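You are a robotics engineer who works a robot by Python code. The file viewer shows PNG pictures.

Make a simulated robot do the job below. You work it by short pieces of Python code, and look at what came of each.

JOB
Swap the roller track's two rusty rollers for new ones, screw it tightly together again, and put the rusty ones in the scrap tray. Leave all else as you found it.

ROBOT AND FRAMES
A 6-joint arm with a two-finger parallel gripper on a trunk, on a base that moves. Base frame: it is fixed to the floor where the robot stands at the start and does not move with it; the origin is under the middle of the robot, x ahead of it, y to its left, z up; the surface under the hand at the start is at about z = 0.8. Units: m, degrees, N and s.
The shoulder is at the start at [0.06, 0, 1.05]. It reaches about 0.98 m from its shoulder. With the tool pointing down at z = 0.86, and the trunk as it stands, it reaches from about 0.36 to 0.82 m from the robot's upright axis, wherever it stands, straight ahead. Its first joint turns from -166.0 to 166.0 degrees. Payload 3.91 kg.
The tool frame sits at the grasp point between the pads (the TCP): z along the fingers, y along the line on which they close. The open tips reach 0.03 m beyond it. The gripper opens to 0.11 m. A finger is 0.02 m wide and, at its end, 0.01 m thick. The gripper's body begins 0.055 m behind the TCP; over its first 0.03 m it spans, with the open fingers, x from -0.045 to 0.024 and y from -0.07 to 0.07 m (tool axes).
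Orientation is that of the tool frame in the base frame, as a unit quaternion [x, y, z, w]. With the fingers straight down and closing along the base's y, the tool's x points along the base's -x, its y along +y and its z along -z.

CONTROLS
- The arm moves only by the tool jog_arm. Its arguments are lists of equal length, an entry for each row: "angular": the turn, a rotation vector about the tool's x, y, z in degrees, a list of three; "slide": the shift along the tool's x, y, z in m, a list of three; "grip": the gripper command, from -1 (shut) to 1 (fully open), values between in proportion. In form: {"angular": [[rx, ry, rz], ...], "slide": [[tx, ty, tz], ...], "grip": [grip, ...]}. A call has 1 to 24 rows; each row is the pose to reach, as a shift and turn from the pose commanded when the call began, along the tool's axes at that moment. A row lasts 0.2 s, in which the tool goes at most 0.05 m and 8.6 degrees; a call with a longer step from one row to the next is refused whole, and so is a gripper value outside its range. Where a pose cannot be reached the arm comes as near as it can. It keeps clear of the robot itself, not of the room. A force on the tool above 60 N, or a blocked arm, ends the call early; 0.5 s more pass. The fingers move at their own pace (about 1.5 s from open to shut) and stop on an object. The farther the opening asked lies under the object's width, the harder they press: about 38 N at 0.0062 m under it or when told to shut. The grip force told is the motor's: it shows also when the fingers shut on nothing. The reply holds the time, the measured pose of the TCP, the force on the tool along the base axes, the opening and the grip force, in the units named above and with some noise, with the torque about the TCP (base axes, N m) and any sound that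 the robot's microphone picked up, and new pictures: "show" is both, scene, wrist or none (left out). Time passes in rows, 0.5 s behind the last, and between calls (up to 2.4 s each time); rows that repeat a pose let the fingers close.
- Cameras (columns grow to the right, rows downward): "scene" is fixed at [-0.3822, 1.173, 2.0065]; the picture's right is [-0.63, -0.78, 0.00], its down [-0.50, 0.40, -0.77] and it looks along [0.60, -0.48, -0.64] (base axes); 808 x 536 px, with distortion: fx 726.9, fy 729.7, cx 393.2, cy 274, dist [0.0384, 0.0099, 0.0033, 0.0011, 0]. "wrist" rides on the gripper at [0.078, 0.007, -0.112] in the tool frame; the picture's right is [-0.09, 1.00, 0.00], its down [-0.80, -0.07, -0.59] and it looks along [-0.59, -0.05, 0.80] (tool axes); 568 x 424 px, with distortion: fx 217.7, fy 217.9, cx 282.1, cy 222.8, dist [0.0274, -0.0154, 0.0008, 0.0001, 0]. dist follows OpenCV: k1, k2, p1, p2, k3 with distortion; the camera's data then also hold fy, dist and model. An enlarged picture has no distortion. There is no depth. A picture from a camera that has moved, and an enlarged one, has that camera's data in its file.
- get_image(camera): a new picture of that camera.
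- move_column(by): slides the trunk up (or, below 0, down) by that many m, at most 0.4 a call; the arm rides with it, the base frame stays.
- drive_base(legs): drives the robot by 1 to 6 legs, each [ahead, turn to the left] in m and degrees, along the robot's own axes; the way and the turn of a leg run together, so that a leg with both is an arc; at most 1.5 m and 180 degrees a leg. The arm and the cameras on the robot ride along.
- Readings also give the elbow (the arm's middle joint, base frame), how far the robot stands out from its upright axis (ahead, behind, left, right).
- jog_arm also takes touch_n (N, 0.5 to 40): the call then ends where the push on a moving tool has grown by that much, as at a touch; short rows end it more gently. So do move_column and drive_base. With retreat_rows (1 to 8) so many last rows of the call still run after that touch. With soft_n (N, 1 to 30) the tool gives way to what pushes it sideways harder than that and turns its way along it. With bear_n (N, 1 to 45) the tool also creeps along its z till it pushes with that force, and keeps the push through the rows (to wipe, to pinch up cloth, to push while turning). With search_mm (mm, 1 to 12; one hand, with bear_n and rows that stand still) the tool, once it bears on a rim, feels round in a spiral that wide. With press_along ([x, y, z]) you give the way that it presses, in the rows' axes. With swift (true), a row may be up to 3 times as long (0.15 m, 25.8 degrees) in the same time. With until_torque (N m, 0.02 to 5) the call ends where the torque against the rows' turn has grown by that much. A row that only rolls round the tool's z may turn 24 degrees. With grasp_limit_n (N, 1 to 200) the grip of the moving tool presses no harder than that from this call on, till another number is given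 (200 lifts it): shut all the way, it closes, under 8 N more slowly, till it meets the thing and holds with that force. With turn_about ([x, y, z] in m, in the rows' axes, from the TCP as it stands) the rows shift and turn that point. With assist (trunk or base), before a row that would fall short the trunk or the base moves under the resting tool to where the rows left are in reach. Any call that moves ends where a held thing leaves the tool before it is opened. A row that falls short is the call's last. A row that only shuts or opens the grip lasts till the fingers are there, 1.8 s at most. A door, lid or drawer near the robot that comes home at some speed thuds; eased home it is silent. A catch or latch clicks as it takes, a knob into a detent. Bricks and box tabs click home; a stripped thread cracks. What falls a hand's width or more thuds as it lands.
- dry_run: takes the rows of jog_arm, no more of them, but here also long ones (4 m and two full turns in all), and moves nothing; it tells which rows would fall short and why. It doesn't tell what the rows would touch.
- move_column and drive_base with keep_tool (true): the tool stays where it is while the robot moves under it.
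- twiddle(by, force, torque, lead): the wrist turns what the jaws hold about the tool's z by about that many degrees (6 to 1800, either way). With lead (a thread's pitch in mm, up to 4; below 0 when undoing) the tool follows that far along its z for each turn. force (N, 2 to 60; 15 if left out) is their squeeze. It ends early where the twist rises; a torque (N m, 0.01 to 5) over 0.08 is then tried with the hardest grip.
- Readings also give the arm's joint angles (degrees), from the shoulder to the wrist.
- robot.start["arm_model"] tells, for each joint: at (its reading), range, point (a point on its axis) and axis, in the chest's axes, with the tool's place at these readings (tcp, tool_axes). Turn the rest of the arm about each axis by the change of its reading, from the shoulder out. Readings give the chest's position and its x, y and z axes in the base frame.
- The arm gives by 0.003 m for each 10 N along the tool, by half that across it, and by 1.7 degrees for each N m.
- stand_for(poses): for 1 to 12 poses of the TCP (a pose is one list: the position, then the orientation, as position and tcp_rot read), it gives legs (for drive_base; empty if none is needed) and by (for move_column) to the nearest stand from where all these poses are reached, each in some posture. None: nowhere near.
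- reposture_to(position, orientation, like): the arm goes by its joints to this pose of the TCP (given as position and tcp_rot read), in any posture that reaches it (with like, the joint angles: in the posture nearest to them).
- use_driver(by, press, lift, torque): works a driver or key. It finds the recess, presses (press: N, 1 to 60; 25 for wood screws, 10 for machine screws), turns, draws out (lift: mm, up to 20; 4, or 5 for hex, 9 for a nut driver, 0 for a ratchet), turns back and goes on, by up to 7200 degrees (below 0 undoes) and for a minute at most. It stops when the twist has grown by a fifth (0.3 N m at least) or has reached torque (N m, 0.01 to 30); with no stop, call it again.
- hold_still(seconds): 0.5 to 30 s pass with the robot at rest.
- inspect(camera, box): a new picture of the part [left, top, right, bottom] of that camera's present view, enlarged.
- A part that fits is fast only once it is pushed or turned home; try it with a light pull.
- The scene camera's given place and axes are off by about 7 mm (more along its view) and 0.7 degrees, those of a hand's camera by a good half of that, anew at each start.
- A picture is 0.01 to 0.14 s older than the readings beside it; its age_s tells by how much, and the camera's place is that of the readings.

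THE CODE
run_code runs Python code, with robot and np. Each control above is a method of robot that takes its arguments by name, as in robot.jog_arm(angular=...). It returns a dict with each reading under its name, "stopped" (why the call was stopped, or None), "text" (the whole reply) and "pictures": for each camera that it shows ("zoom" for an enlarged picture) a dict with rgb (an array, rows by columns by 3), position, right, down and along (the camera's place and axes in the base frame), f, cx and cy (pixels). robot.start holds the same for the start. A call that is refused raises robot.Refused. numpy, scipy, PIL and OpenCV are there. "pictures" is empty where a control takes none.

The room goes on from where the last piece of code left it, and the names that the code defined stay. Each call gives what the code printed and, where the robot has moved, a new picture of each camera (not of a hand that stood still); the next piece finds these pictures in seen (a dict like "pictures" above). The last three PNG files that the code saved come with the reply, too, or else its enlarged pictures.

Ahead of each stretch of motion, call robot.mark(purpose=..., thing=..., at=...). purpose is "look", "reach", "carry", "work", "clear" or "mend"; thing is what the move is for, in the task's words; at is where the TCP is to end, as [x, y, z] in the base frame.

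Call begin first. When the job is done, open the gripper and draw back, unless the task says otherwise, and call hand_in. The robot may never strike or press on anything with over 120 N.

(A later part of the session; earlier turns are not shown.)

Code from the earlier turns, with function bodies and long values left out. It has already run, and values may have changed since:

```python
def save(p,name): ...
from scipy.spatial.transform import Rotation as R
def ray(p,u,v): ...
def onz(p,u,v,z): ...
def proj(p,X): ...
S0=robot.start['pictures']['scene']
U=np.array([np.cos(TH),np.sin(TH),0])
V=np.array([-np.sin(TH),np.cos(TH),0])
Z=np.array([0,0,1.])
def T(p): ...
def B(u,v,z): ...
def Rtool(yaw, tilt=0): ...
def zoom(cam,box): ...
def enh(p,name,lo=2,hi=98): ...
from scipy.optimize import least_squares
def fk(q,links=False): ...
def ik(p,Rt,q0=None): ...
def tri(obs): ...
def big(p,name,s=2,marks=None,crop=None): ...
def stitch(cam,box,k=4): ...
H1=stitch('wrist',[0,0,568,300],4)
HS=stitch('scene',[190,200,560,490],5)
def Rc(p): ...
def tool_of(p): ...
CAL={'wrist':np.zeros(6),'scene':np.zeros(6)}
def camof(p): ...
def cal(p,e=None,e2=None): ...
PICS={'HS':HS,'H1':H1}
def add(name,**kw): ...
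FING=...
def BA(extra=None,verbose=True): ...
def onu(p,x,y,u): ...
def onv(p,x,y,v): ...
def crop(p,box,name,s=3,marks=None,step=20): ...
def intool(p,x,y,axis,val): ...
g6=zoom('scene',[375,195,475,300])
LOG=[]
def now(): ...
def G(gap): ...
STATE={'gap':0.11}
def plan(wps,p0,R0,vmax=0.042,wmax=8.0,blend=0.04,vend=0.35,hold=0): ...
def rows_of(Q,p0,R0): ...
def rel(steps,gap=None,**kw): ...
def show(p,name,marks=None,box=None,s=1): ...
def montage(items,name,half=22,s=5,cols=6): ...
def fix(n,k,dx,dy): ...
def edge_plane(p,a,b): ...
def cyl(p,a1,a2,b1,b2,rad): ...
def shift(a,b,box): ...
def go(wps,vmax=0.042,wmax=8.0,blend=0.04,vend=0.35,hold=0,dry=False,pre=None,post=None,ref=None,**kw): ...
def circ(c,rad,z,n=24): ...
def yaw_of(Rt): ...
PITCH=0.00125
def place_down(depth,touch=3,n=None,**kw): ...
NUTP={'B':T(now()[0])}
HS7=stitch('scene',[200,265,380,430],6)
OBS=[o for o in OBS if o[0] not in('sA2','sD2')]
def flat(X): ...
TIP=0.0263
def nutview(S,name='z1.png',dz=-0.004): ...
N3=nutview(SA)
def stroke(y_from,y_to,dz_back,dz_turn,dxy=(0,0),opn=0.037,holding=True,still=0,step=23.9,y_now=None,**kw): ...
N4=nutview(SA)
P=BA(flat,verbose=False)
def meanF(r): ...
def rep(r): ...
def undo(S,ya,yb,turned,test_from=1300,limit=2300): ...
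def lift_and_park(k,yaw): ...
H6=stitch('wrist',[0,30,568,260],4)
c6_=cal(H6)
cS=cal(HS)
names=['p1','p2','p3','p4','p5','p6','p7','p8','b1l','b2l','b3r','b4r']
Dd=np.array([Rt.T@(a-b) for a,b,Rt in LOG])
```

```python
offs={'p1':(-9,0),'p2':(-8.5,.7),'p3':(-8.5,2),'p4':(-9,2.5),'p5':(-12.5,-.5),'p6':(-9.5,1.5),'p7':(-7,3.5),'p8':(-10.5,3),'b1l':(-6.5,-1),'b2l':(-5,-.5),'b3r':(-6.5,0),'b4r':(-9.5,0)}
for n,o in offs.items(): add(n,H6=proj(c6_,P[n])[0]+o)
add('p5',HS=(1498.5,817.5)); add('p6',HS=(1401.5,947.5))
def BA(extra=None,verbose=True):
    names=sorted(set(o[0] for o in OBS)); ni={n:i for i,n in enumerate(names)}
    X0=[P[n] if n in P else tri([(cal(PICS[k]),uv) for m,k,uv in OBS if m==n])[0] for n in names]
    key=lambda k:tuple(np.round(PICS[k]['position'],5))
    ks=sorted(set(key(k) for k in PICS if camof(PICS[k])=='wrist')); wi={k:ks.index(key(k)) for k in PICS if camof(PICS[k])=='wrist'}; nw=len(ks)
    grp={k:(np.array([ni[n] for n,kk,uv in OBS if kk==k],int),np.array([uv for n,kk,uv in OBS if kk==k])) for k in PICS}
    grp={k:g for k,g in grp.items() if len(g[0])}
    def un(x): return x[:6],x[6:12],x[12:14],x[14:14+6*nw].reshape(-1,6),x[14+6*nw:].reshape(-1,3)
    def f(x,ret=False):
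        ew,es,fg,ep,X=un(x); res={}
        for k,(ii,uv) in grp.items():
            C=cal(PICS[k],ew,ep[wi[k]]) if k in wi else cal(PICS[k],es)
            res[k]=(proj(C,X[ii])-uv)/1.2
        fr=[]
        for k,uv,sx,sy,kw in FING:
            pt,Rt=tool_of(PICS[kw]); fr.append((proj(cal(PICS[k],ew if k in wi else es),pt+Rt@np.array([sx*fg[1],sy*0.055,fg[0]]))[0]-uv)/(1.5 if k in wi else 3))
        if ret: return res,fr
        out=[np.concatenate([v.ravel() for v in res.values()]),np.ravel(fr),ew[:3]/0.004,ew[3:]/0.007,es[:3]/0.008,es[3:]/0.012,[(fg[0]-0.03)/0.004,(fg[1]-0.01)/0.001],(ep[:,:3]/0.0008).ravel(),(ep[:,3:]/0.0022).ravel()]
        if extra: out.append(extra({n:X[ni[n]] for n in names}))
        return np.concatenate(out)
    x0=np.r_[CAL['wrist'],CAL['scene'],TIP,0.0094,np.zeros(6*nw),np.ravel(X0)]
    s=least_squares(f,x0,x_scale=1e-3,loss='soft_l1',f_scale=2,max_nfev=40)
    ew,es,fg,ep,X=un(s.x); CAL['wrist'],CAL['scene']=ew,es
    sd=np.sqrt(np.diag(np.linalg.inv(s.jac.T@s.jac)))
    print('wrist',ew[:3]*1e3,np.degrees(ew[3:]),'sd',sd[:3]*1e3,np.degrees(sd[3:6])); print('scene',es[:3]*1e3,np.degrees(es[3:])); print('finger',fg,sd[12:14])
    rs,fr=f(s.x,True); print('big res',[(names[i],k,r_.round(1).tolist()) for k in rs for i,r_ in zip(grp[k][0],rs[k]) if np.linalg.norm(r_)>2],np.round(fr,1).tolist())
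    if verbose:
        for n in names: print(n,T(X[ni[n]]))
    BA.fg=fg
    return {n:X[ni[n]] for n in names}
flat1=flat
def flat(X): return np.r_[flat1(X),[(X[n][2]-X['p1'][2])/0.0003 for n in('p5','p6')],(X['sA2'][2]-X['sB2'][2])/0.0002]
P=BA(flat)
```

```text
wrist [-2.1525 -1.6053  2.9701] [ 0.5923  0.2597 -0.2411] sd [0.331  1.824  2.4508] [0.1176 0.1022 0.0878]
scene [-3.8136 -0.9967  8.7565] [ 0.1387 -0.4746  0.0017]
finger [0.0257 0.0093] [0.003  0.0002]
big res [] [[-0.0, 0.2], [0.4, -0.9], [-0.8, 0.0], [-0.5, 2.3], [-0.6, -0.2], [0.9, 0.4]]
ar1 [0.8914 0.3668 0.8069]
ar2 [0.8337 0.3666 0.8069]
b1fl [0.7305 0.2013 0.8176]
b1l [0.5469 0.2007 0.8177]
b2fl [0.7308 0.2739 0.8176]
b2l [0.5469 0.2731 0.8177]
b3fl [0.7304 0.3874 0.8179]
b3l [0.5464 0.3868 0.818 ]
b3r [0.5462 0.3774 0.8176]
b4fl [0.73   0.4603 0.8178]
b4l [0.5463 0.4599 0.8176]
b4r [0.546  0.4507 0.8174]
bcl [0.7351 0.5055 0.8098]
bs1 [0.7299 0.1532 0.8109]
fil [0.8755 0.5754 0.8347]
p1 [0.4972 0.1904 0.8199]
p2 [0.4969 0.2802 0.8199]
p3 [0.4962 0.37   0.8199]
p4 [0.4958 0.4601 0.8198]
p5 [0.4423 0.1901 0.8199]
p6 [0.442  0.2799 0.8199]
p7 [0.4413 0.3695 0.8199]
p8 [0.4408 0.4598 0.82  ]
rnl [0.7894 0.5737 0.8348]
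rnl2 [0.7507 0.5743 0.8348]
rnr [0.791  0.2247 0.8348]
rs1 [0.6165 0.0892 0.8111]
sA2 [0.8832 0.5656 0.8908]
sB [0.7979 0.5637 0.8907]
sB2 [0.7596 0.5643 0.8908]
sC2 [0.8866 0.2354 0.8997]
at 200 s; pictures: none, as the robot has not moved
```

```python
TIP=0.0257; GZ=0.0102
def meas(r=None):
    p,Rm=tool_of(robot.get_image(camera='wrist')['pictures']['wrist'])
    if r is None: return p,Rm
    R2=R.from_quat(r['tcp_rot']); Rm=R.from_matrix([Rm,R2.as_matrix()]).mean().as_matrix()
    return (p+np.array(r['position'])-Rm@np.array([0,0.0003,0.0002]))/2,Rm
EST=list(meas(r=None)); EST[0]=(LOG[-1][0]+LOG[-1][1])/2
def now(): return EST[0].copy(),EST[1].copy()
def jog(angular,slide,grip,**kw):
    r=robot.jog_arm(angular=angular,slide=slide,grip=grip,**kw)
    p0,R0=now(); pm,Rm=meas(r); F=np.array(r['ft_force']); Fn=np.linalg.norm(F)
    if r['stopped'] or 'bear_n' in kw or 'soft_n' in kw:
        EST[0]=pm
        Rp=R0@R.from_rotvec(angular[-1],degrees=True).as_matrix()
        EST[1]=Rp if np.linalg.norm(angular[-1])<1 and 'soft_n' not in kw else Rm
    else:
        pp=p0+R0@np.array(slide[-1]); Rp=R0@R.from_rotvec(angular[-1],degrees=True).as_matrix()
        K=0.3+min(0.35,np.linalg.norm(slide[-1])*2)
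        pc=pm-np.array([F[0]*0.00025,F[1]*0.00025,F[2]*0.0003])*(Fn>3)
        EST[0]=pp+K*(pc-pp)*(Fn<12)
        EST[1]=R.from_rotvec(0.3*(Fn<6)*R.from_matrix(Rm@Rp.T).as_rotvec()).as_matrix()@Rp
    STATE['meas']=(pm,Rm); STATE['r']=r
    return rep(r)
def rep(r):
    pt,Rt=STATE['meas']
    tl=R.from_matrix(Rt@Rtool(yaw_of(Rt)+18).as_matrix().T).as_rotvec(degrees=True)
    print('t',r['time'],'uvz',T(pt),'est',T(EST[0]),'yaw %.1f'%yaw_of(Rt),'tilt',T(tl)[:2].round(1),'F',meanF(r).round(1),'M',T(np.array(r['moment'])).round(2),'gap',r['finger_gap'],'gf',r['gripper_force'],*( ['STOP',r['stopped'][:70]] if r['stopped'] else []))
    known=('time','position','tcp_rot','ft_force','moment','finger_gap','gripper_force','joint angles','elbow','trunk','robot x','stands out','chest','mean force','joints allow','stopped in')
    for l in r['text'].split('\n'):
        if not l.startswith(known): print('   >',l)
    return r
def go(wps,vmax=0.042,wmax=8.3,blend=0.04,vend=0.35,hold=0,dry=False,pre=None,post=None,**kw):
    p0,R0=now(); g_old=STATE['gap']
    if pre is not None: STATE['gap']=pre
    Q=plan(wps,p0,R0,vmax,wmax,blend,vend,hold); rows=rows_of(Q,p0,R0); STATE['gap']=g_old
    if pre is not None:
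        rows['angular'].insert(0,[0,0,0]); rows['slide'].insert(0,[0,0,0]); rows['grip'].insert(0,G(pre))
    if post is not None:
        rows['angular'].append(rows['angular'][-1]); rows['slide'].append(rows['slide'][-1]); rows['grip'].append(G(post))
    if dry or len(rows['grip'])>24:
        print(len(rows['grip']),'rows'); print(Q); assert dry
        print(robot.dry_run(**rows)['text']); return
    r=jog(**rows,**kw); STATE['gap']=Q[-1][4] if post is None else post
    return r
def rel(steps,gap=None,**kw):
    p0,R0=now(); ang=[];sl=[];gr=[]
    g=STATE['gap'] if gap is None else gap
    for s in steps:
        sl.append((R0.T@B(*s[:3])).tolist()); ang.append([0,0,-float(s[3]) if len(s)>3 else 0])
        if len(s)>4: g=s[4]
        gr.append(G(g))
    r=jog(ang,sl,gr,**kw); STATE['gap']=g
    return r
def stroke(y_from,y_to,dz_back,dz_turn,dxy=(0,0),opn=0.037,holding=True,still=0,step=23.9,y_now=None,**kw):
    p0,R0=now(); y0=yaw_of(R0) if y_now is None else y_now
    ang=[];sl=[];gr=[]
    def row(y,d,g): ang.append([0,0,-float(y-y0)]); sl.append((R0.T@B(*d)).tolist()); gr.append(G(g))
    d1=np.array([dxy[0],dxy[1],dz_back])
    if holding: row(y0,(0,0,0),opn)
    if y_from is None: y_from=y0
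    n=int(np.ceil(abs(y_from-y0)/23.9))
    if n==0 and np.linalg.norm(d1)>1e-4: n=1
    for s in np.linspace(0,1,n+1)[1:]: row(y0+(y_from-y0)*s,d1*s,opn)
    row(y_from,d1,0.020)
    n=int(np.ceil(abs(y_to-y_from)/step))
    for s in np.linspace(0,1,n+1)[1:]: row(y_from+(y_to-y_from)*s,d1+np.array([0,0,dz_turn*s]),0.020)
    for i in range(still): row(y_to,d1+np.array([0,0,dz_turn]),0.020)
    r=jog(ang,sl,gr,**kw); STATE['gap']=0.020
    return r
c7=cal(HS7); SA=T(P['sA2']); SB=T(P['sB2']); SC=T(P['sC2']); SD=T(onz(c7,952,182.4,SC[2])); print(SD)
robot.mark(purpose='reach',thing='thumb nut',at=B(SD[0],SD[1],SD[2]+GZ).tolist())
r=go([(*NUTP['A'][:2],0.94,-10,0.038),(SD[0],SD[1],0.965,-75,0.038),(SD[0],SD[1],SD[2]+GZ+0.001,-80,0.038)],pre=0.038,blend=[0.06,0.03],vend=0.25)
N6=nutview(SD); save(zoom('scene',[310,255,390,320]),'z2.png')
```

```text
[0.763  0.2341 0.8997]
t 203.4 uvz [0.7632 0.2357 0.9144] est [0.7631 0.2352 0.9132] yaw -79.8 tilt [0.1 0.1] F [ 0.4 -0.4  0.1] M [ 0.03 -0.02 -0.01] gap 0.0381 gf 0.1
at 203 s; pictures: scene, wrist, z1.png, z2.png
```

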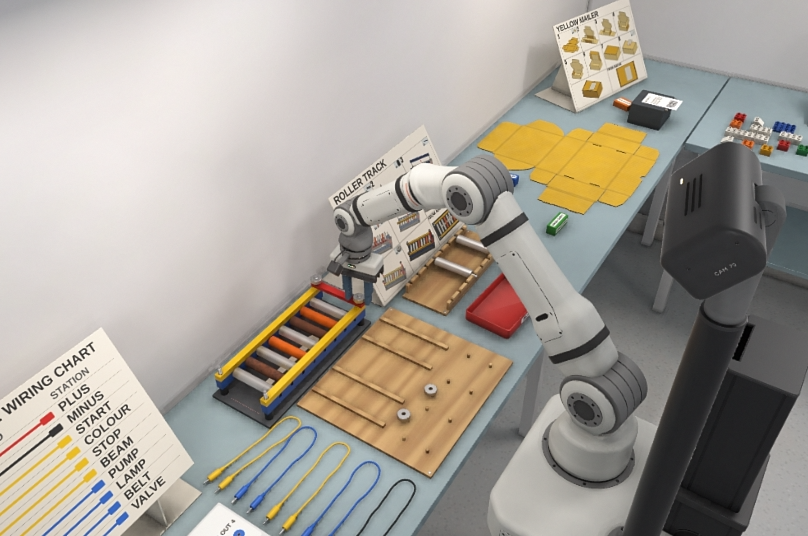

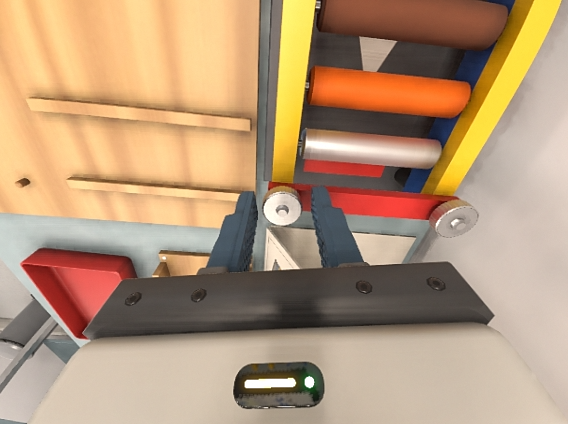

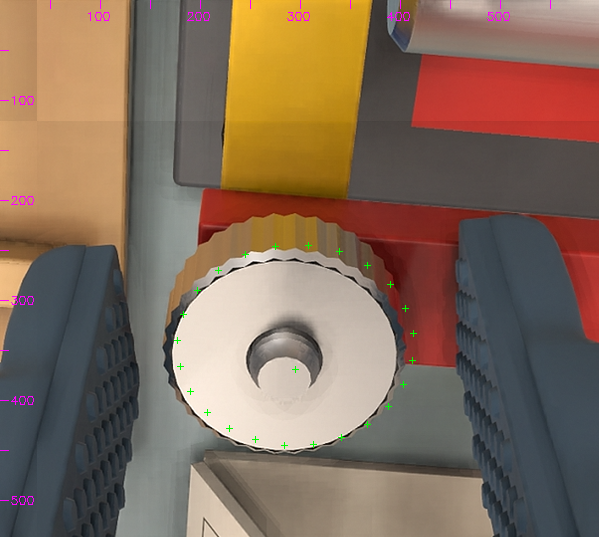

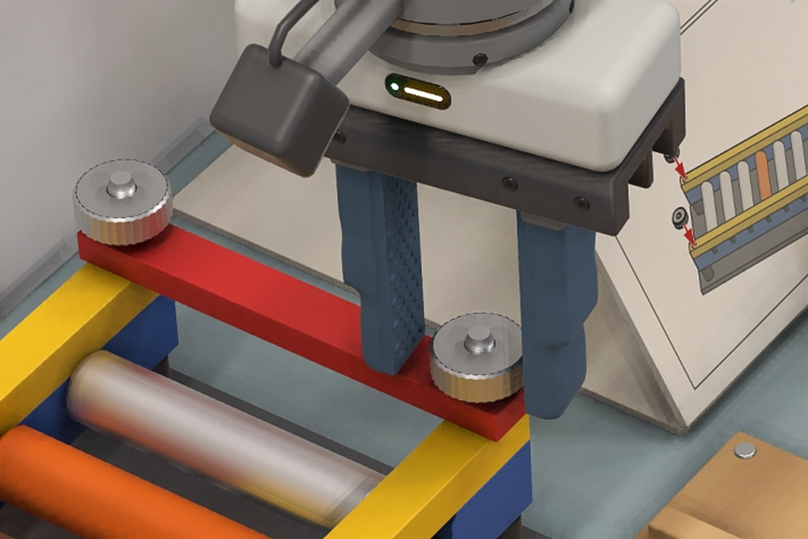

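```python
N6c=stitch('wrist',[415,180,505,250],6); PICS['N6']=N6; PICS['N6c']=N6c
montage([('D',N6,(285,379)),('C',N6c,proj(cal(N6c),P['sC2'])[0])],'z1.png',half=70,s=3,cols=2)
def in_tool(p,uv,zt):
    """point seen at uv that lies zt along the tool's z; tool frame"""
    pt,Rt=tool_of(p); o,d=ray(cal(p),*uv); o=Rt.T@(o-pt); d=Rt.T@d; return o+d*(zt-o[2])/d[2]
print(in_tool(N6,(285,379),0.0137),in_tool(N4,(293.5,387),0.0097),in_tool(N3,(300.5,380),0.0092))
```

```text
[-0.0026 -0.0011  0.0137] [-0.0011 -0.0001  0.0097] [0.0001 0.0008 0.0092]
at 203 s; pictures: z1.png
```

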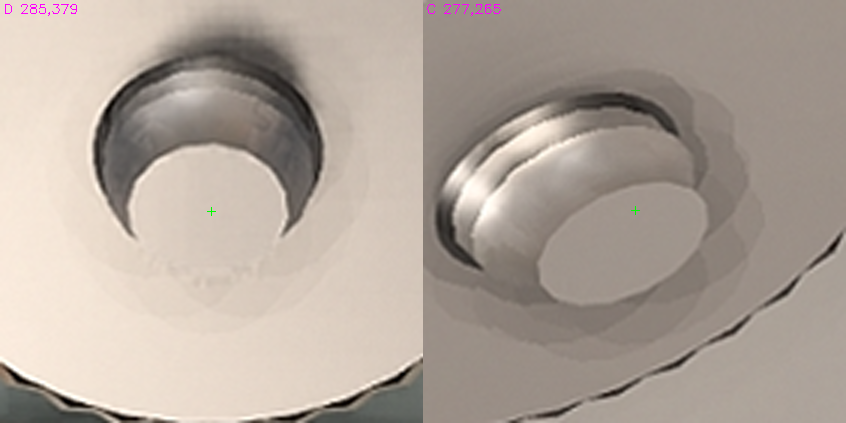

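```python
add('sD2',N6=(284.3,379.5),HS7=(952,182.4)); add('sC2',N6c=(273,276))
flat2=flat
def flat(X): return np.r_[flat2(X),(X['sC2'][2]-X['sD2'][2])/0.0002]
P=BA(flat,verbose=False)
SA,SB,SC,SD=[T(P['s%s2'%k]) for k in 'ABCD']; print(SA,SB,SC,SD)
p0,R0=now(); t=in_tool(N6,(284.3,379.5),T(p0)[2]-SD[2]); d=T(R0@np.array([t[0],t[1],0])); dz=SD[2]+0.0100-T(p0)[2]; print(t,d,dz,SD-T(p0))
d[:2]=(d[:2]+(SD-T(p0))[:2])/2
robot.mark(purpose='work',thing='thumb nut',at=B(SD[0],SD[1],SD[2]+0.016).tolist())
r=stroke(None,150,dz,PITCH*230/360,dxy=d[:2],holding=False,step=16.5,still=2); turned=230
N7=nutview(SD)
```

```text
wrist [-2.0692 -1.6695  2.8575] [ 0.5667  0.234  -0.2316] sd [0.3215 1.8205 2.4469] [0.1138 0.0994 0.0857]
scene [-4.1354 -0.4789  8.5863] [ 0.162  -0.4542  0.0283]
finger [0.0257 0.0093] [0.003  0.0002]
big res [] [[0.0, 0.3], [0.5, -0.8], [-1.0, 0.0], [-0.6, 2.4], [-0.8, -0.1], [0.7, 0.5]]
[0.8832 0.5655 0.8911] [0.7595 0.5643 0.891 ] [0.8863 0.2353 0.9003] [0.7624 0.2342 0.9003]
[-0.0021 -0.0011  0.0128] [-0.0007 -0.0022 -0.    ] -0.002819174213752662 [-0.0008 -0.001  -0.0128]
t 207.5 uvz [0.7619 0.2346 0.9106] est [0.7624 0.2337 0.9106] yaw 150.1 tilt [ 0.  -0.1] F [-2.1  1.4  3.2] M [ 0.06  0.04 -0.03] gap 0.026 gf 36.7
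at 208 s; pictures: scene, wrist, z1.png
```

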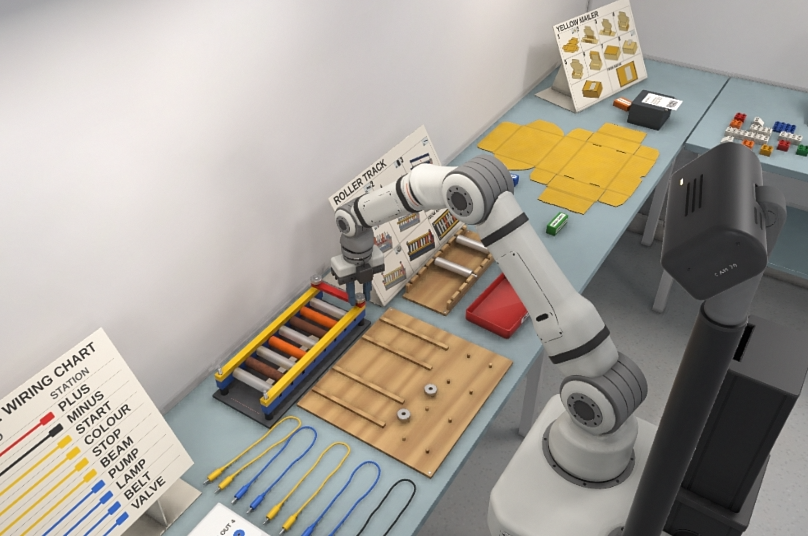

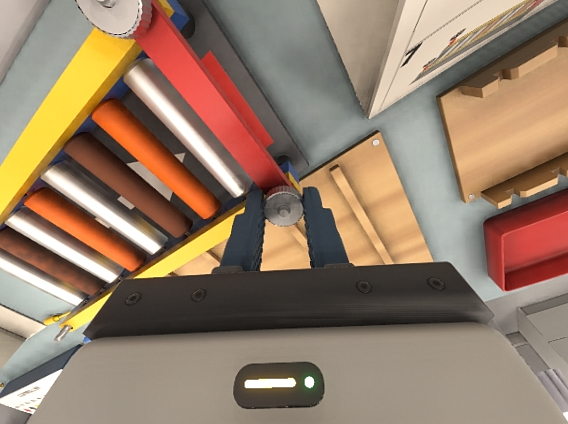

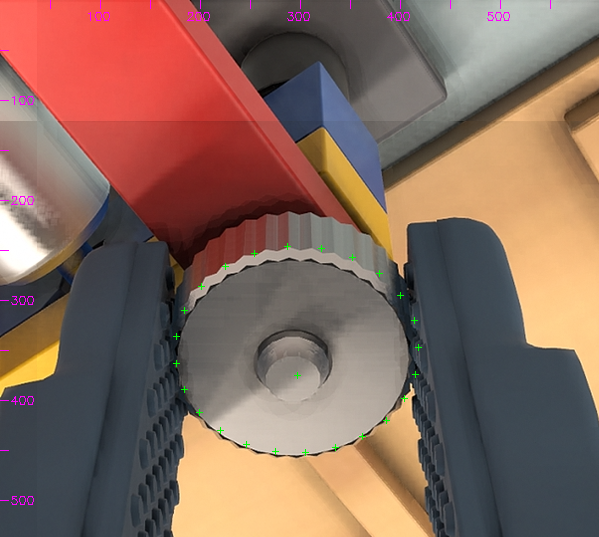

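```python
H7=stitch('wrist',[60,0,568,250],4); PICS['H7']=H7
PICS['N7']=N7; add('sD2',N7=(293,379))
for i in range(5):
    r=stroke(-112,150,0,PITCH*262/360+(0.002 if i==4 else 0),y_now=150); turned+=262
    if r['stopped']: break
N8=nutview(SD,dz=0.003)
```

```text
t 214.4 uvz [0.7621 0.2345 0.9104] est [0.7623 0.2339 0.9112] yaw 150.1 tilt [-0.  -0.1] F [-1.5  1.8  0.6] M [ 0.15  0.04 -0.01] gap 0.0261 gf 37.2
t 220.5 uvz [0.761  0.2346 0.9132] est [0.7622 0.2338 0.9123] yaw 150.2 tilt [0.1 0. ] F [-3.5  4.6  1.1] M [ 0.03  0.01 -0.04] gap 0.0268 gf 37.6
t 227.2 uvz [0.7636 0.2343 0.9137] est [0.7628 0.2338 0.9134] yaw 150.2 tilt [-0.1 -0.1] F [-2.7  2.4  0.4] M [ 0.02 -0.03 -0.02] gap 0.0268 gf 37.7
t 233.3 uvz [0.7619 0.2353 0.9122] est [0.7626 0.2339 0.9139] yaw 150.2 tilt [0.1 0.1] F [-0.9  4.2 -2.6] M [-0.01  0.   -0.03] gap 0.0264 gf 36.8
t 240.3 uvz [0.7621 0.2341 0.9175] est [0.7625 0.2337 0.9168] yaw 150.4 tilt [0.  0.2] F [-1.   3.   1.9] M [ 0.09  0.05 -0.02] gap 0.0265 gf 36.7
at 240 s; pictures: scene, wrist, z1.png
```

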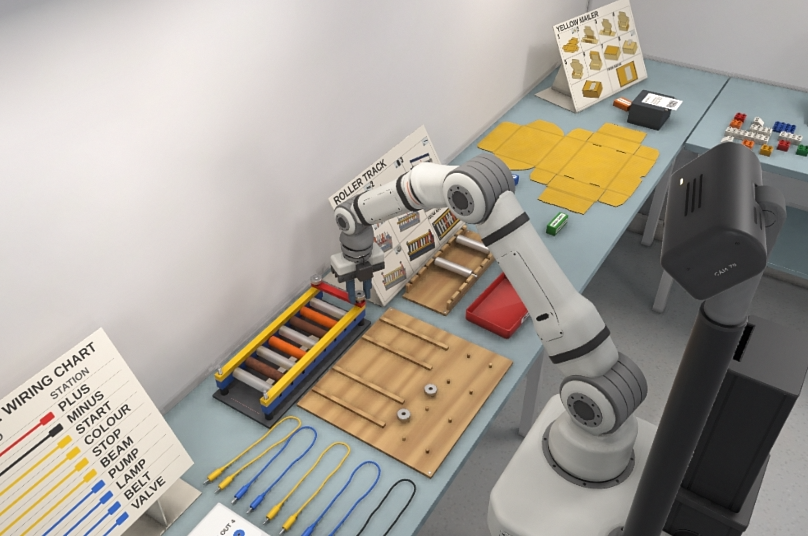

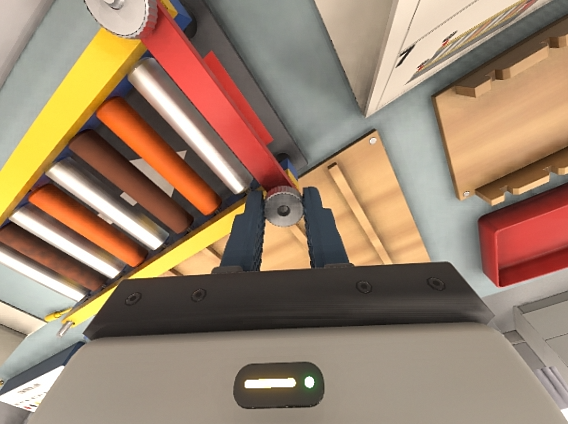

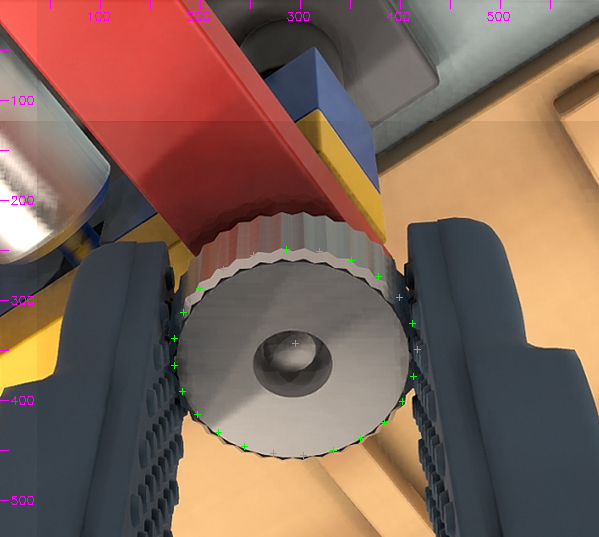

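```python
print(lift_and_park('D',30))
save(zoom('scene',[370,340,480,440]),'z1.png')
show(cal(H7),'z2.png',[P[k] for k in ('bs1','rs1','sC2','sB2','b1fl')],box=[0,0,2000,1000])
```

```text
t 241.3 uvz [0.7633 0.2344 0.9333] est [0.7628 0.2339 0.933 ] yaw 150.3 tilt [-0.1 -0. ] F [-0.4 -1.1 -0.5] M [ 0.02  0.05 -0.01] gap 0.0265 gf 36.9
t 245.4 uvz [0.5585 0.3256 0.844 ] est [0.559  0.3258 0.8443] yaw 29.9 tilt [-0.2 -0.2] F [0.4 0.9 0. ] M [-0.02 -0.02  0.02] gap 0.0265 gf 36.9
t 246.9 uvz [0.5607 0.3255 0.8379] est [0.5607 0.3255 0.8379] yaw 29.9 tilt [-0.1 -0.3] F [ 1.5 -0.2  0.8] M [ 0.07 -0.04 -0.04] gap 0.0265 gf 36.8 STOP stopped in row 5: the force on the tool changed by as much as was aske
True
at 247 s; pictures: scene, wrist, z1.png, z2.png
```

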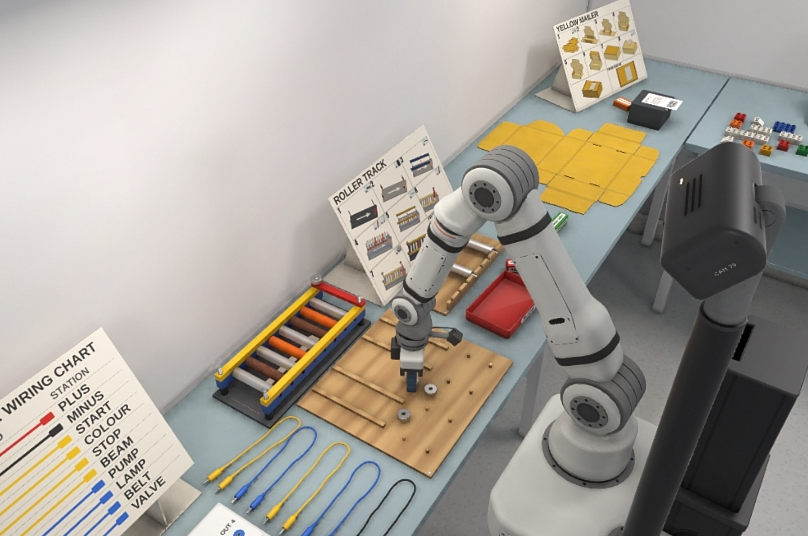

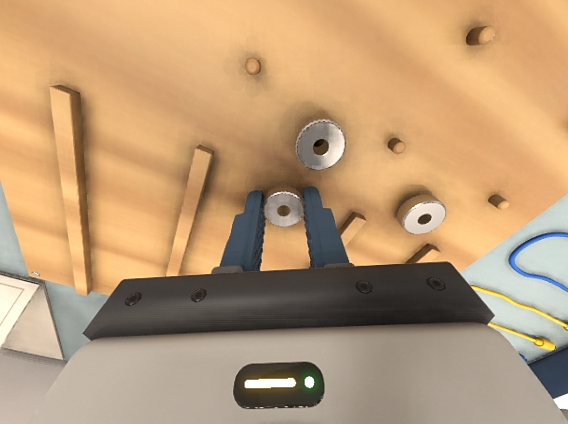

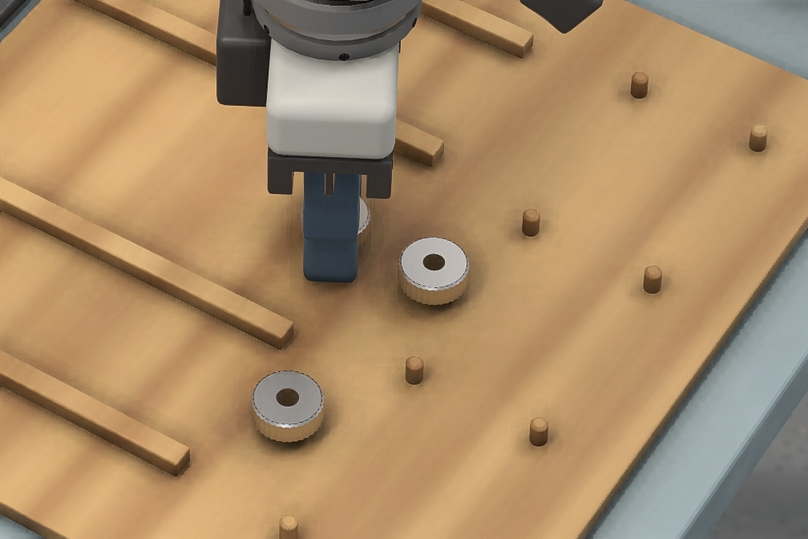

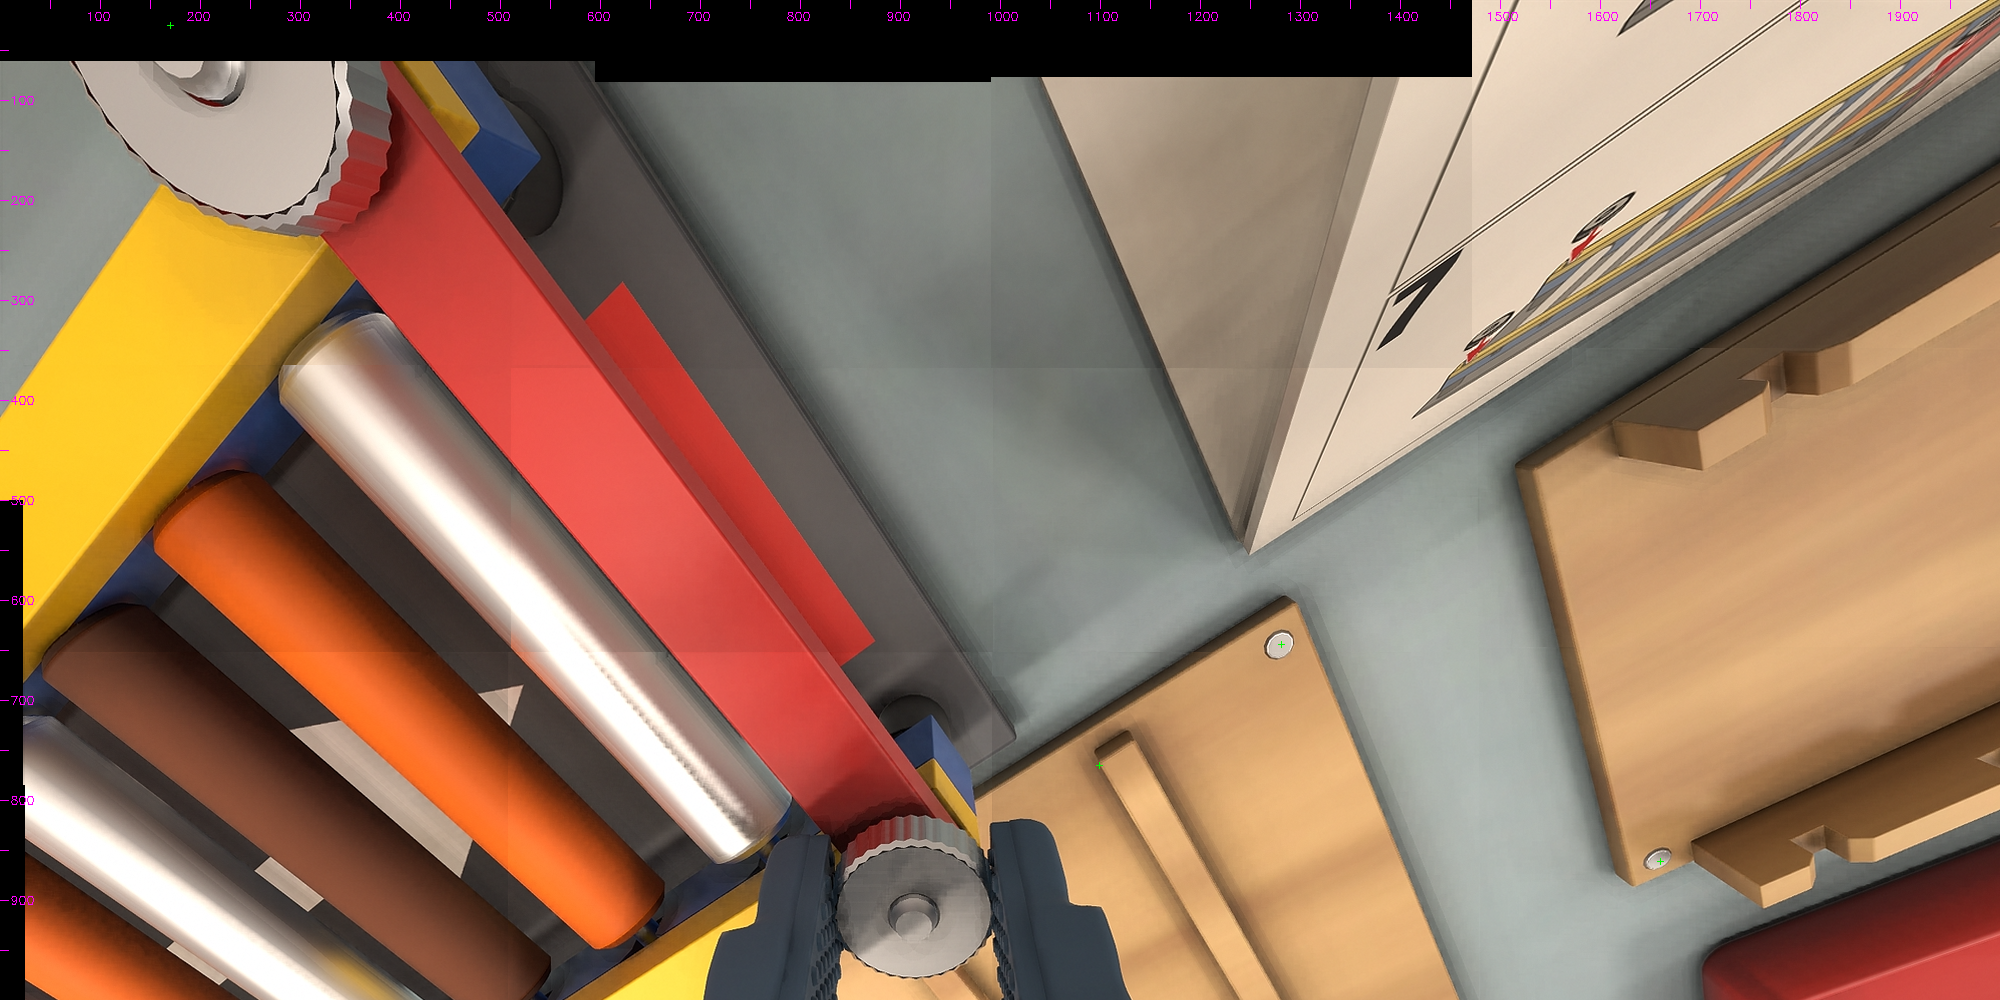

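```python
add('bs1',H7=(1279.5,644)); add('rs1',H7=(1658,859)); 
o1,n1=edge_plane(cal(H7),(1250,553),(1400,78)); o2,n2=edge_plane(cal(HS),(967,535),(697,0))
for z in (0.8,0.9,1.0,1.05,1.08):
    xy=np.linalg.solve(np.array([n1[:2],n2[:2]]),np.array([n1@o1-n1[2]*z,n2@o2-n2[2]*z])); print(T(np.r_[xy,z]))
print(tri([(cal(H7),(1250,553)),(cal(HS),(967,535))])[0]@np.array([U,V,Z]).T)
for v in (0.147,):
    for uv in [(1400,78)]: print(T(onv(cal(H7),*uv,v)))
    print(T(onv(cal(HS),697,0,v)),T(onv(cal(S0),329,196,v)))
# hand camera's box from the scene view
pt,Rt=tool_of(H1); cg=cal(g6)
for uv,y in [((524,326),0.022),((492,283),0.022),((527,243),0.022),((592,279),-0.008),((560,232),-0.008)]: print(intool(cg,*uv,1,y))
```

```text
[0.7297 0.1658 0.8   ]
[0.8029 0.1525 0.9   ]
[0.8761 0.1391 1.    ]
[0.9127 0.1325 1.05  ]
[0.9347 0.1285 1.08  ]
[0.7511 0.1511 0.8061]
[0.818  0.147  0.9152]
[0.9003 0.147  1.0617] [0.9019 0.147  1.0713]
[ 0.0854  0.022  -0.1159]
[ 0.0712  0.022  -0.1299]
[ 0.0848  0.022  -0.1538]
[ 0.0966 -0.008  -0.1229]
[ 0.0822 -0.008  -0.1387]
at 247 s; pictures: none, as the robot has not moved
```

```python
robot.mark(purpose='reach',thing='thumb nut',at=B(SC[0],SC[1],SC[2]+0.0098).tolist())
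r=go([(*NUTP['D'][:2],0.94,20,0.038),(SC[0]-0.003,SC[1]+0.002,0.965,-92,0.038),(SC[0],SC[1],SC[2]+0.0098,-98,0.038)],pre=0.038,blend=[0.06,0.03],vend=0.2,hold=1)
N9=nutview(SC); save(zoom('scene',[270,190,380,310]),'z2.png')
```

```text
t 251.6 uvz [0.8844 0.2356 0.9131] est [0.885  0.2355 0.9121] yaw -98.4 tilt [-0.1 -0. ] F [-0.2  0.5 -0.4] M [0. 0. 0.] gap 0.0386 gf 0.0
at 252 s; pictures: scene, wrist, z1.png, z2.png
```

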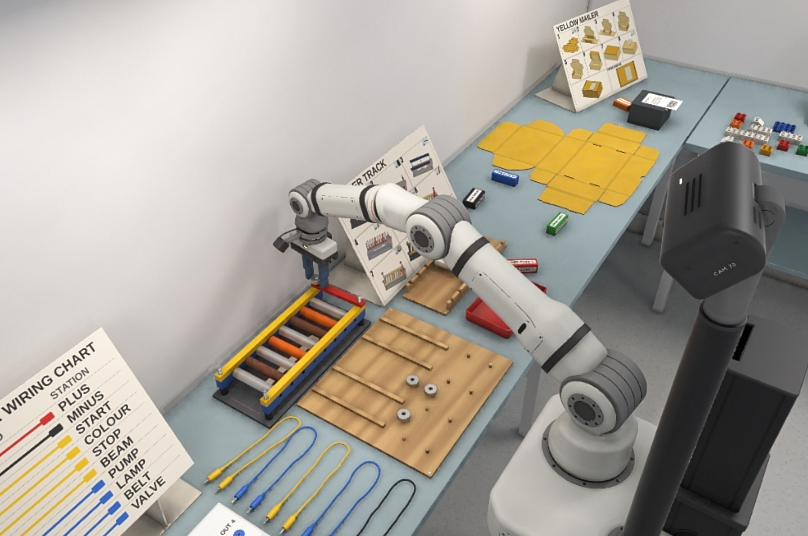

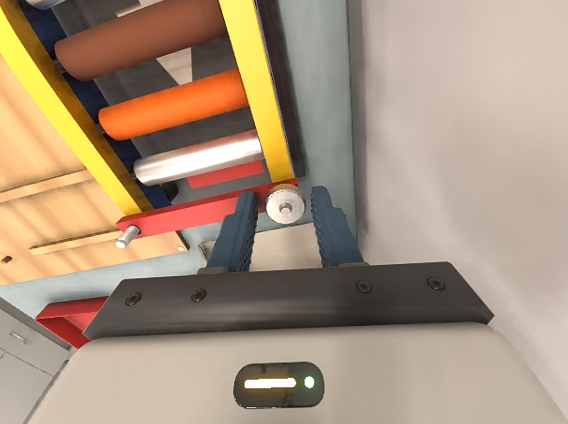

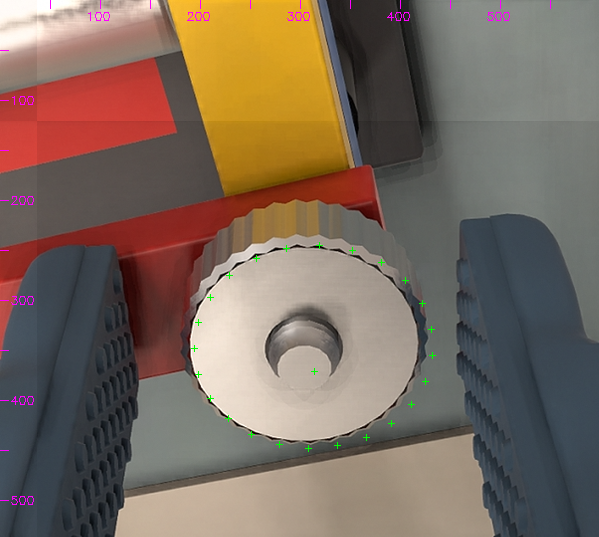

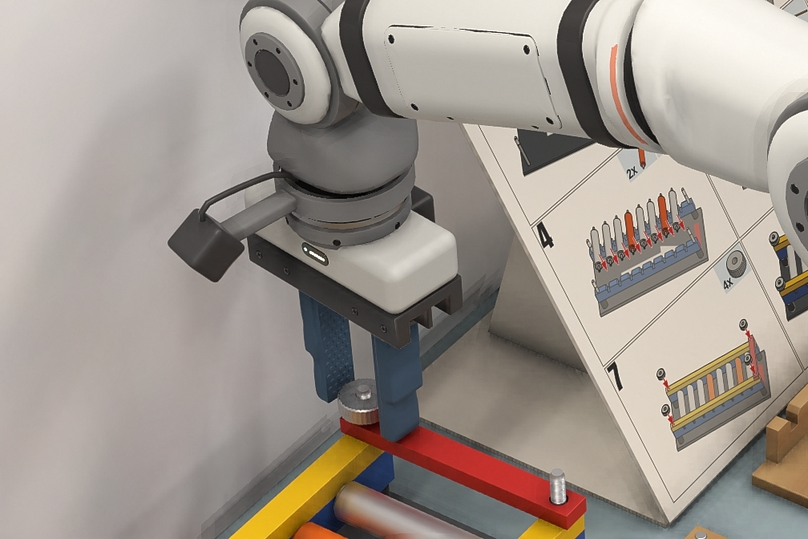

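```python
PICS['N9']=N9; add('sC2',N9=(304,368))
p0,R0=now(); t=in_tool(N9,(304,368),T(p0)[2]-SC[2]); d=T(R0@np.array([t[0],t[1],0])); dz=SC[2]+0.0096-T(p0)[2]; print(t,d,dz,SC-T(p0))
d[:2]=(2*d[:2]+(SC-T(p0))[:2])/3
robot.mark(purpose='work',thing='thumb nut',at=B(SC[0],SC[1],SC[2]+0.016).tolist())
r=stroke(None,56,dz,PITCH*154/360,dxy=d[:2],holding=False,step=14,still=2); turned=154
N10=nutview(SC); save(zoom('scene',[270,190,380,310]),'z2.png')
```

```text
[-0.0001  0.0012  0.0118] [ 0.0012 -0.0002  0.    ] -0.0021606658319400784 [ 0.0012 -0.0002 -0.0118]
t 255.2 uvz [0.8871 0.2356 0.9107] est [0.8865 0.2354 0.9105] yaw 56.3 tilt [ 0.1 -0.1] F [-0.2  3.1  2.2] M [ 0.03  0.01 -0.01] gap 0.0267 gf 37.7
at 255 s; pictures: scene, wrist, z1.png, z2.png
```

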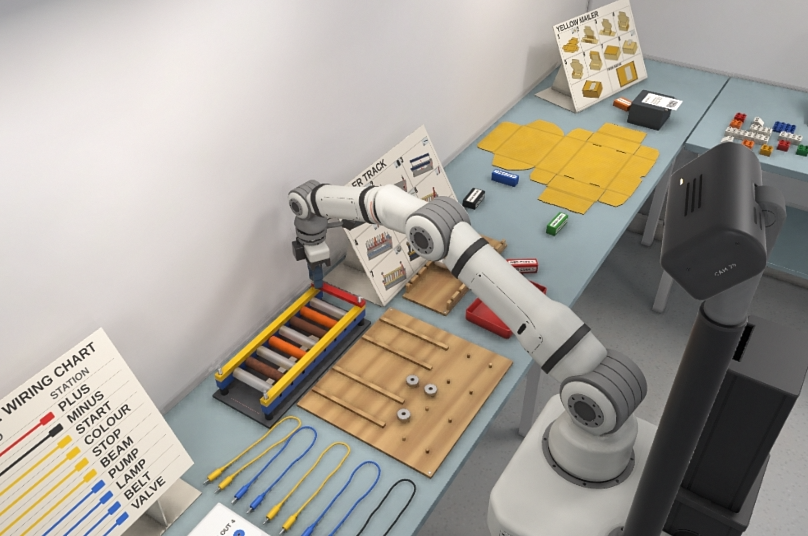

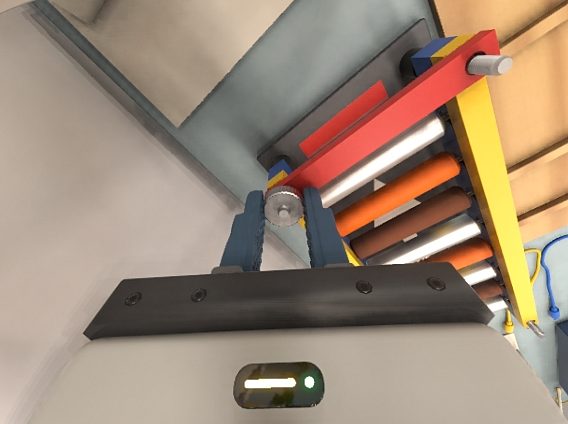

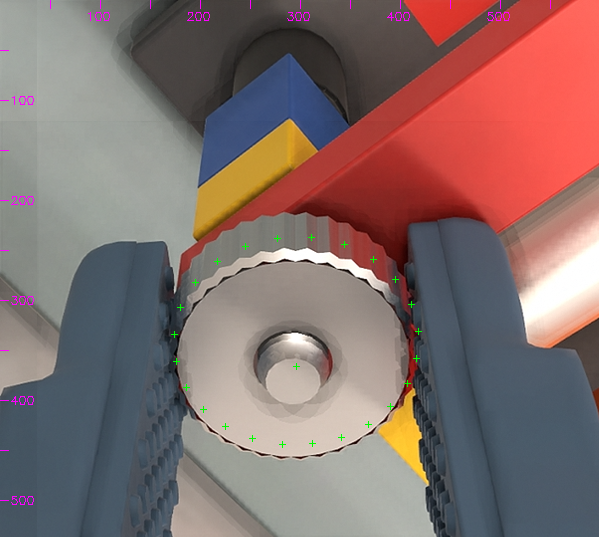

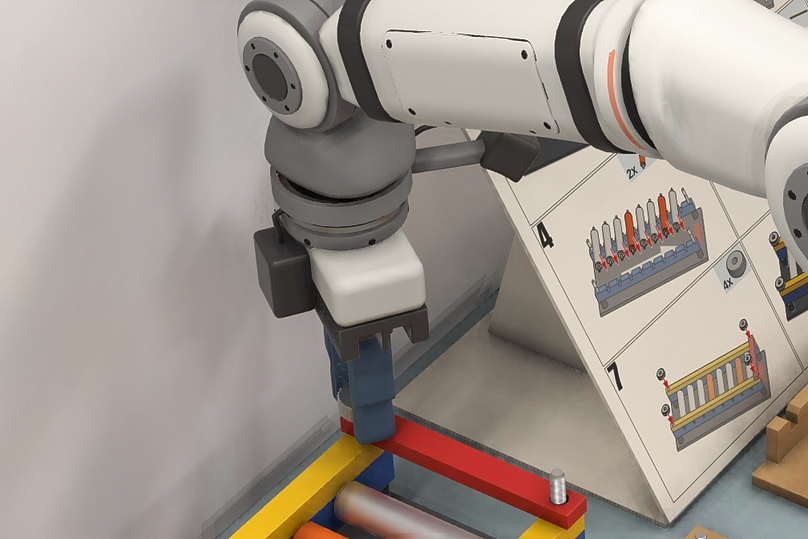

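```python
PICS['N10']=N10; add('sC2',N10=(293,381))
for i in range(9):
    last=i==8
    r=stroke(-100,56,0,PITCH*156/360+(0.002 if last else 0),y_now=56,still=2 if last else 0,dxy=(0,0.0005) if i==0 else (0,0)); turned+=156
    if r['stopped']: break
N11=nutview(SC,dz=0.003)
```

```text
t 260.1 uvz [0.8867 0.2357 0.91  ] est [0.8865 0.2356 0.9105] yaw 56.0 tilt [-0.  -0.1] F [0.7 2.8 2.9] M [-0.02 -0.03 -0.07] gap 0.0262 gf 37.1
t 265.0 uvz [0.8867 0.2365 0.9108] est [0.8868 0.2357 0.9109] yaw 56.2 tilt [-0.1 -0. ] F [-2.5  2.5  0.2] M [-0.02 -0.04 -0.02] gap 0.0266 gf 37.0
t 269.7 uvz [0.8867 0.2358 0.9105] est [0.8868 0.2357 0.9112] yaw 56.1 tilt [-0.1 -0.2] F [ 0.7  1.7 -1.1] M [-0.04  0.01 -0.03] gap 0.0271 gf 37.4
t 274.4 uvz [0.8863 0.2356 0.9119] est [0.8864 0.2356 0.9117] yaw 56.2 tilt [ 0.1 -0.2] F [2.4 1.9 0.9] M [-0.03 -0.01 -0.06] gap 0.0269 gf 37.7
t 278.9 uvz [0.8864 0.2358 0.9122] est [0.8866 0.2354 0.9123] yaw 56.2 tilt [ 0.1 -0.1] F [-1.5  3.4 -0.4] M [-0.   -0.07 -0.01] gap 0.0264 gf 37.1
t 283.8 uvz [0.8858 0.2361 0.9123] est [0.8863 0.2356 0.9127] yaw 56.2 tilt [-0.1 -0.1] F [-1.1 -0.4  1.1] M [0.09 0.1  0.01] gap 0.0264 gf 37.4
t 288.6 uvz [0.8873 0.2355 0.9133] est [0.8865 0.2354 0.913 ] yaw 56.2 tilt [ 0.1 -0.2] F [0.8 2.4 2.2] M [-0.02  0.04 -0.02] gap 0.0267 gf 37.5
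t 293.4 uvz [0.8872 0.2353 0.9129] est [0.8868 0.235  0.9133] yaw 56.1 tilt [ 0.2 -0. ] F [-0.5  4.5  0.8] M [-0.04 -0.03 -0.01] gap 0.0267 gf 36.8
t 298.1 uvz [0.887  0.2355 0.9175] est [0.8866 0.235  0.9164] yaw 56.4 tilt [ 0.  -0.4] F [ 3.   2.4 -1.9] M [ 0.06 -0.07  0.02] gap 0.0264 gf 37.6
at 298 s; pictures: scene, wrist, z1.png
```

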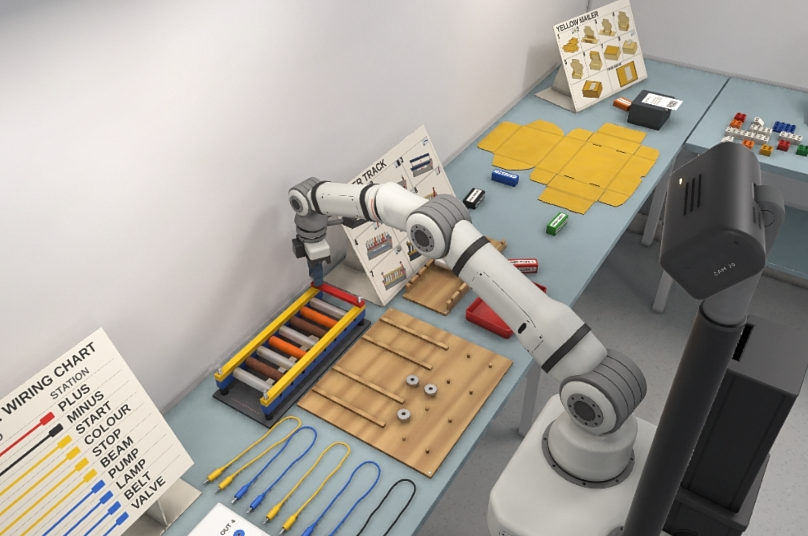

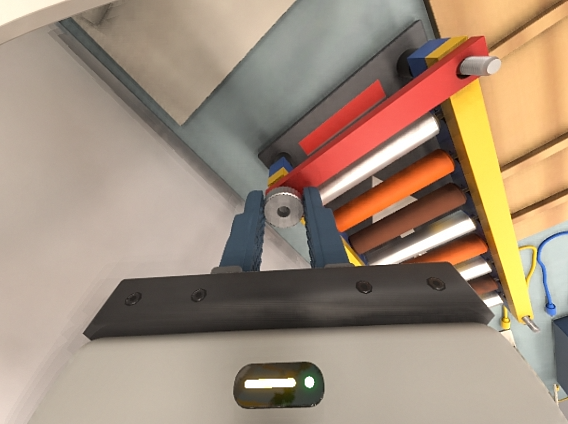

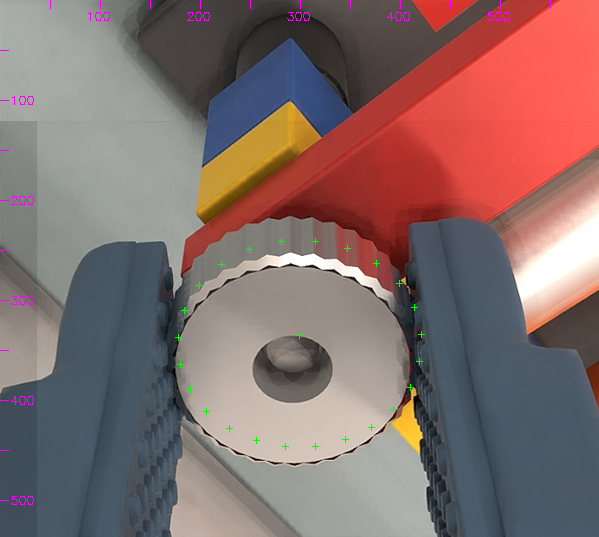

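```python
print(lift_and_park('C',0))
HS8=stitch('scene',[200,265,380,430],6); c8=cal(HS8); show(c8,'z1.png',[P['s%s2'%k] for k in 'ABCD'])
```

```text
t 299.2 uvz [0.8854 0.2342 0.9318] est [0.8862 0.2347 0.9322] yaw 56.0 tilt [-0.1 -0.1] F [-0.9 -0.4 -0.5] M [ 0.01 -0.   -0.03] gap 0.0264 gf 37.2
t 301.9 uvz [0.6041 0.3259 0.8447] est [0.6044 0.3259 0.8448] yaw -0.1 tilt [-0.2  0.2] F [-0.8  0.4  0.2] M [ 0.    0.   -0.01] gap 0.0264 gf 37.5
t 303.5 uvz [0.6044 0.3263 0.8376] est [0.6044 0.3263 0.8376] yaw -0.1 tilt [-0.3  0.2] F [ 0.3 -2.2  0.4] M [-0.03 -0.01  0.04] gap 0.0263 gf 37.3 STOP stopped in row 5: the force on the tool changed by as much as was aske
True
at 303 s; pictures: scene, wrist, z1.png
```

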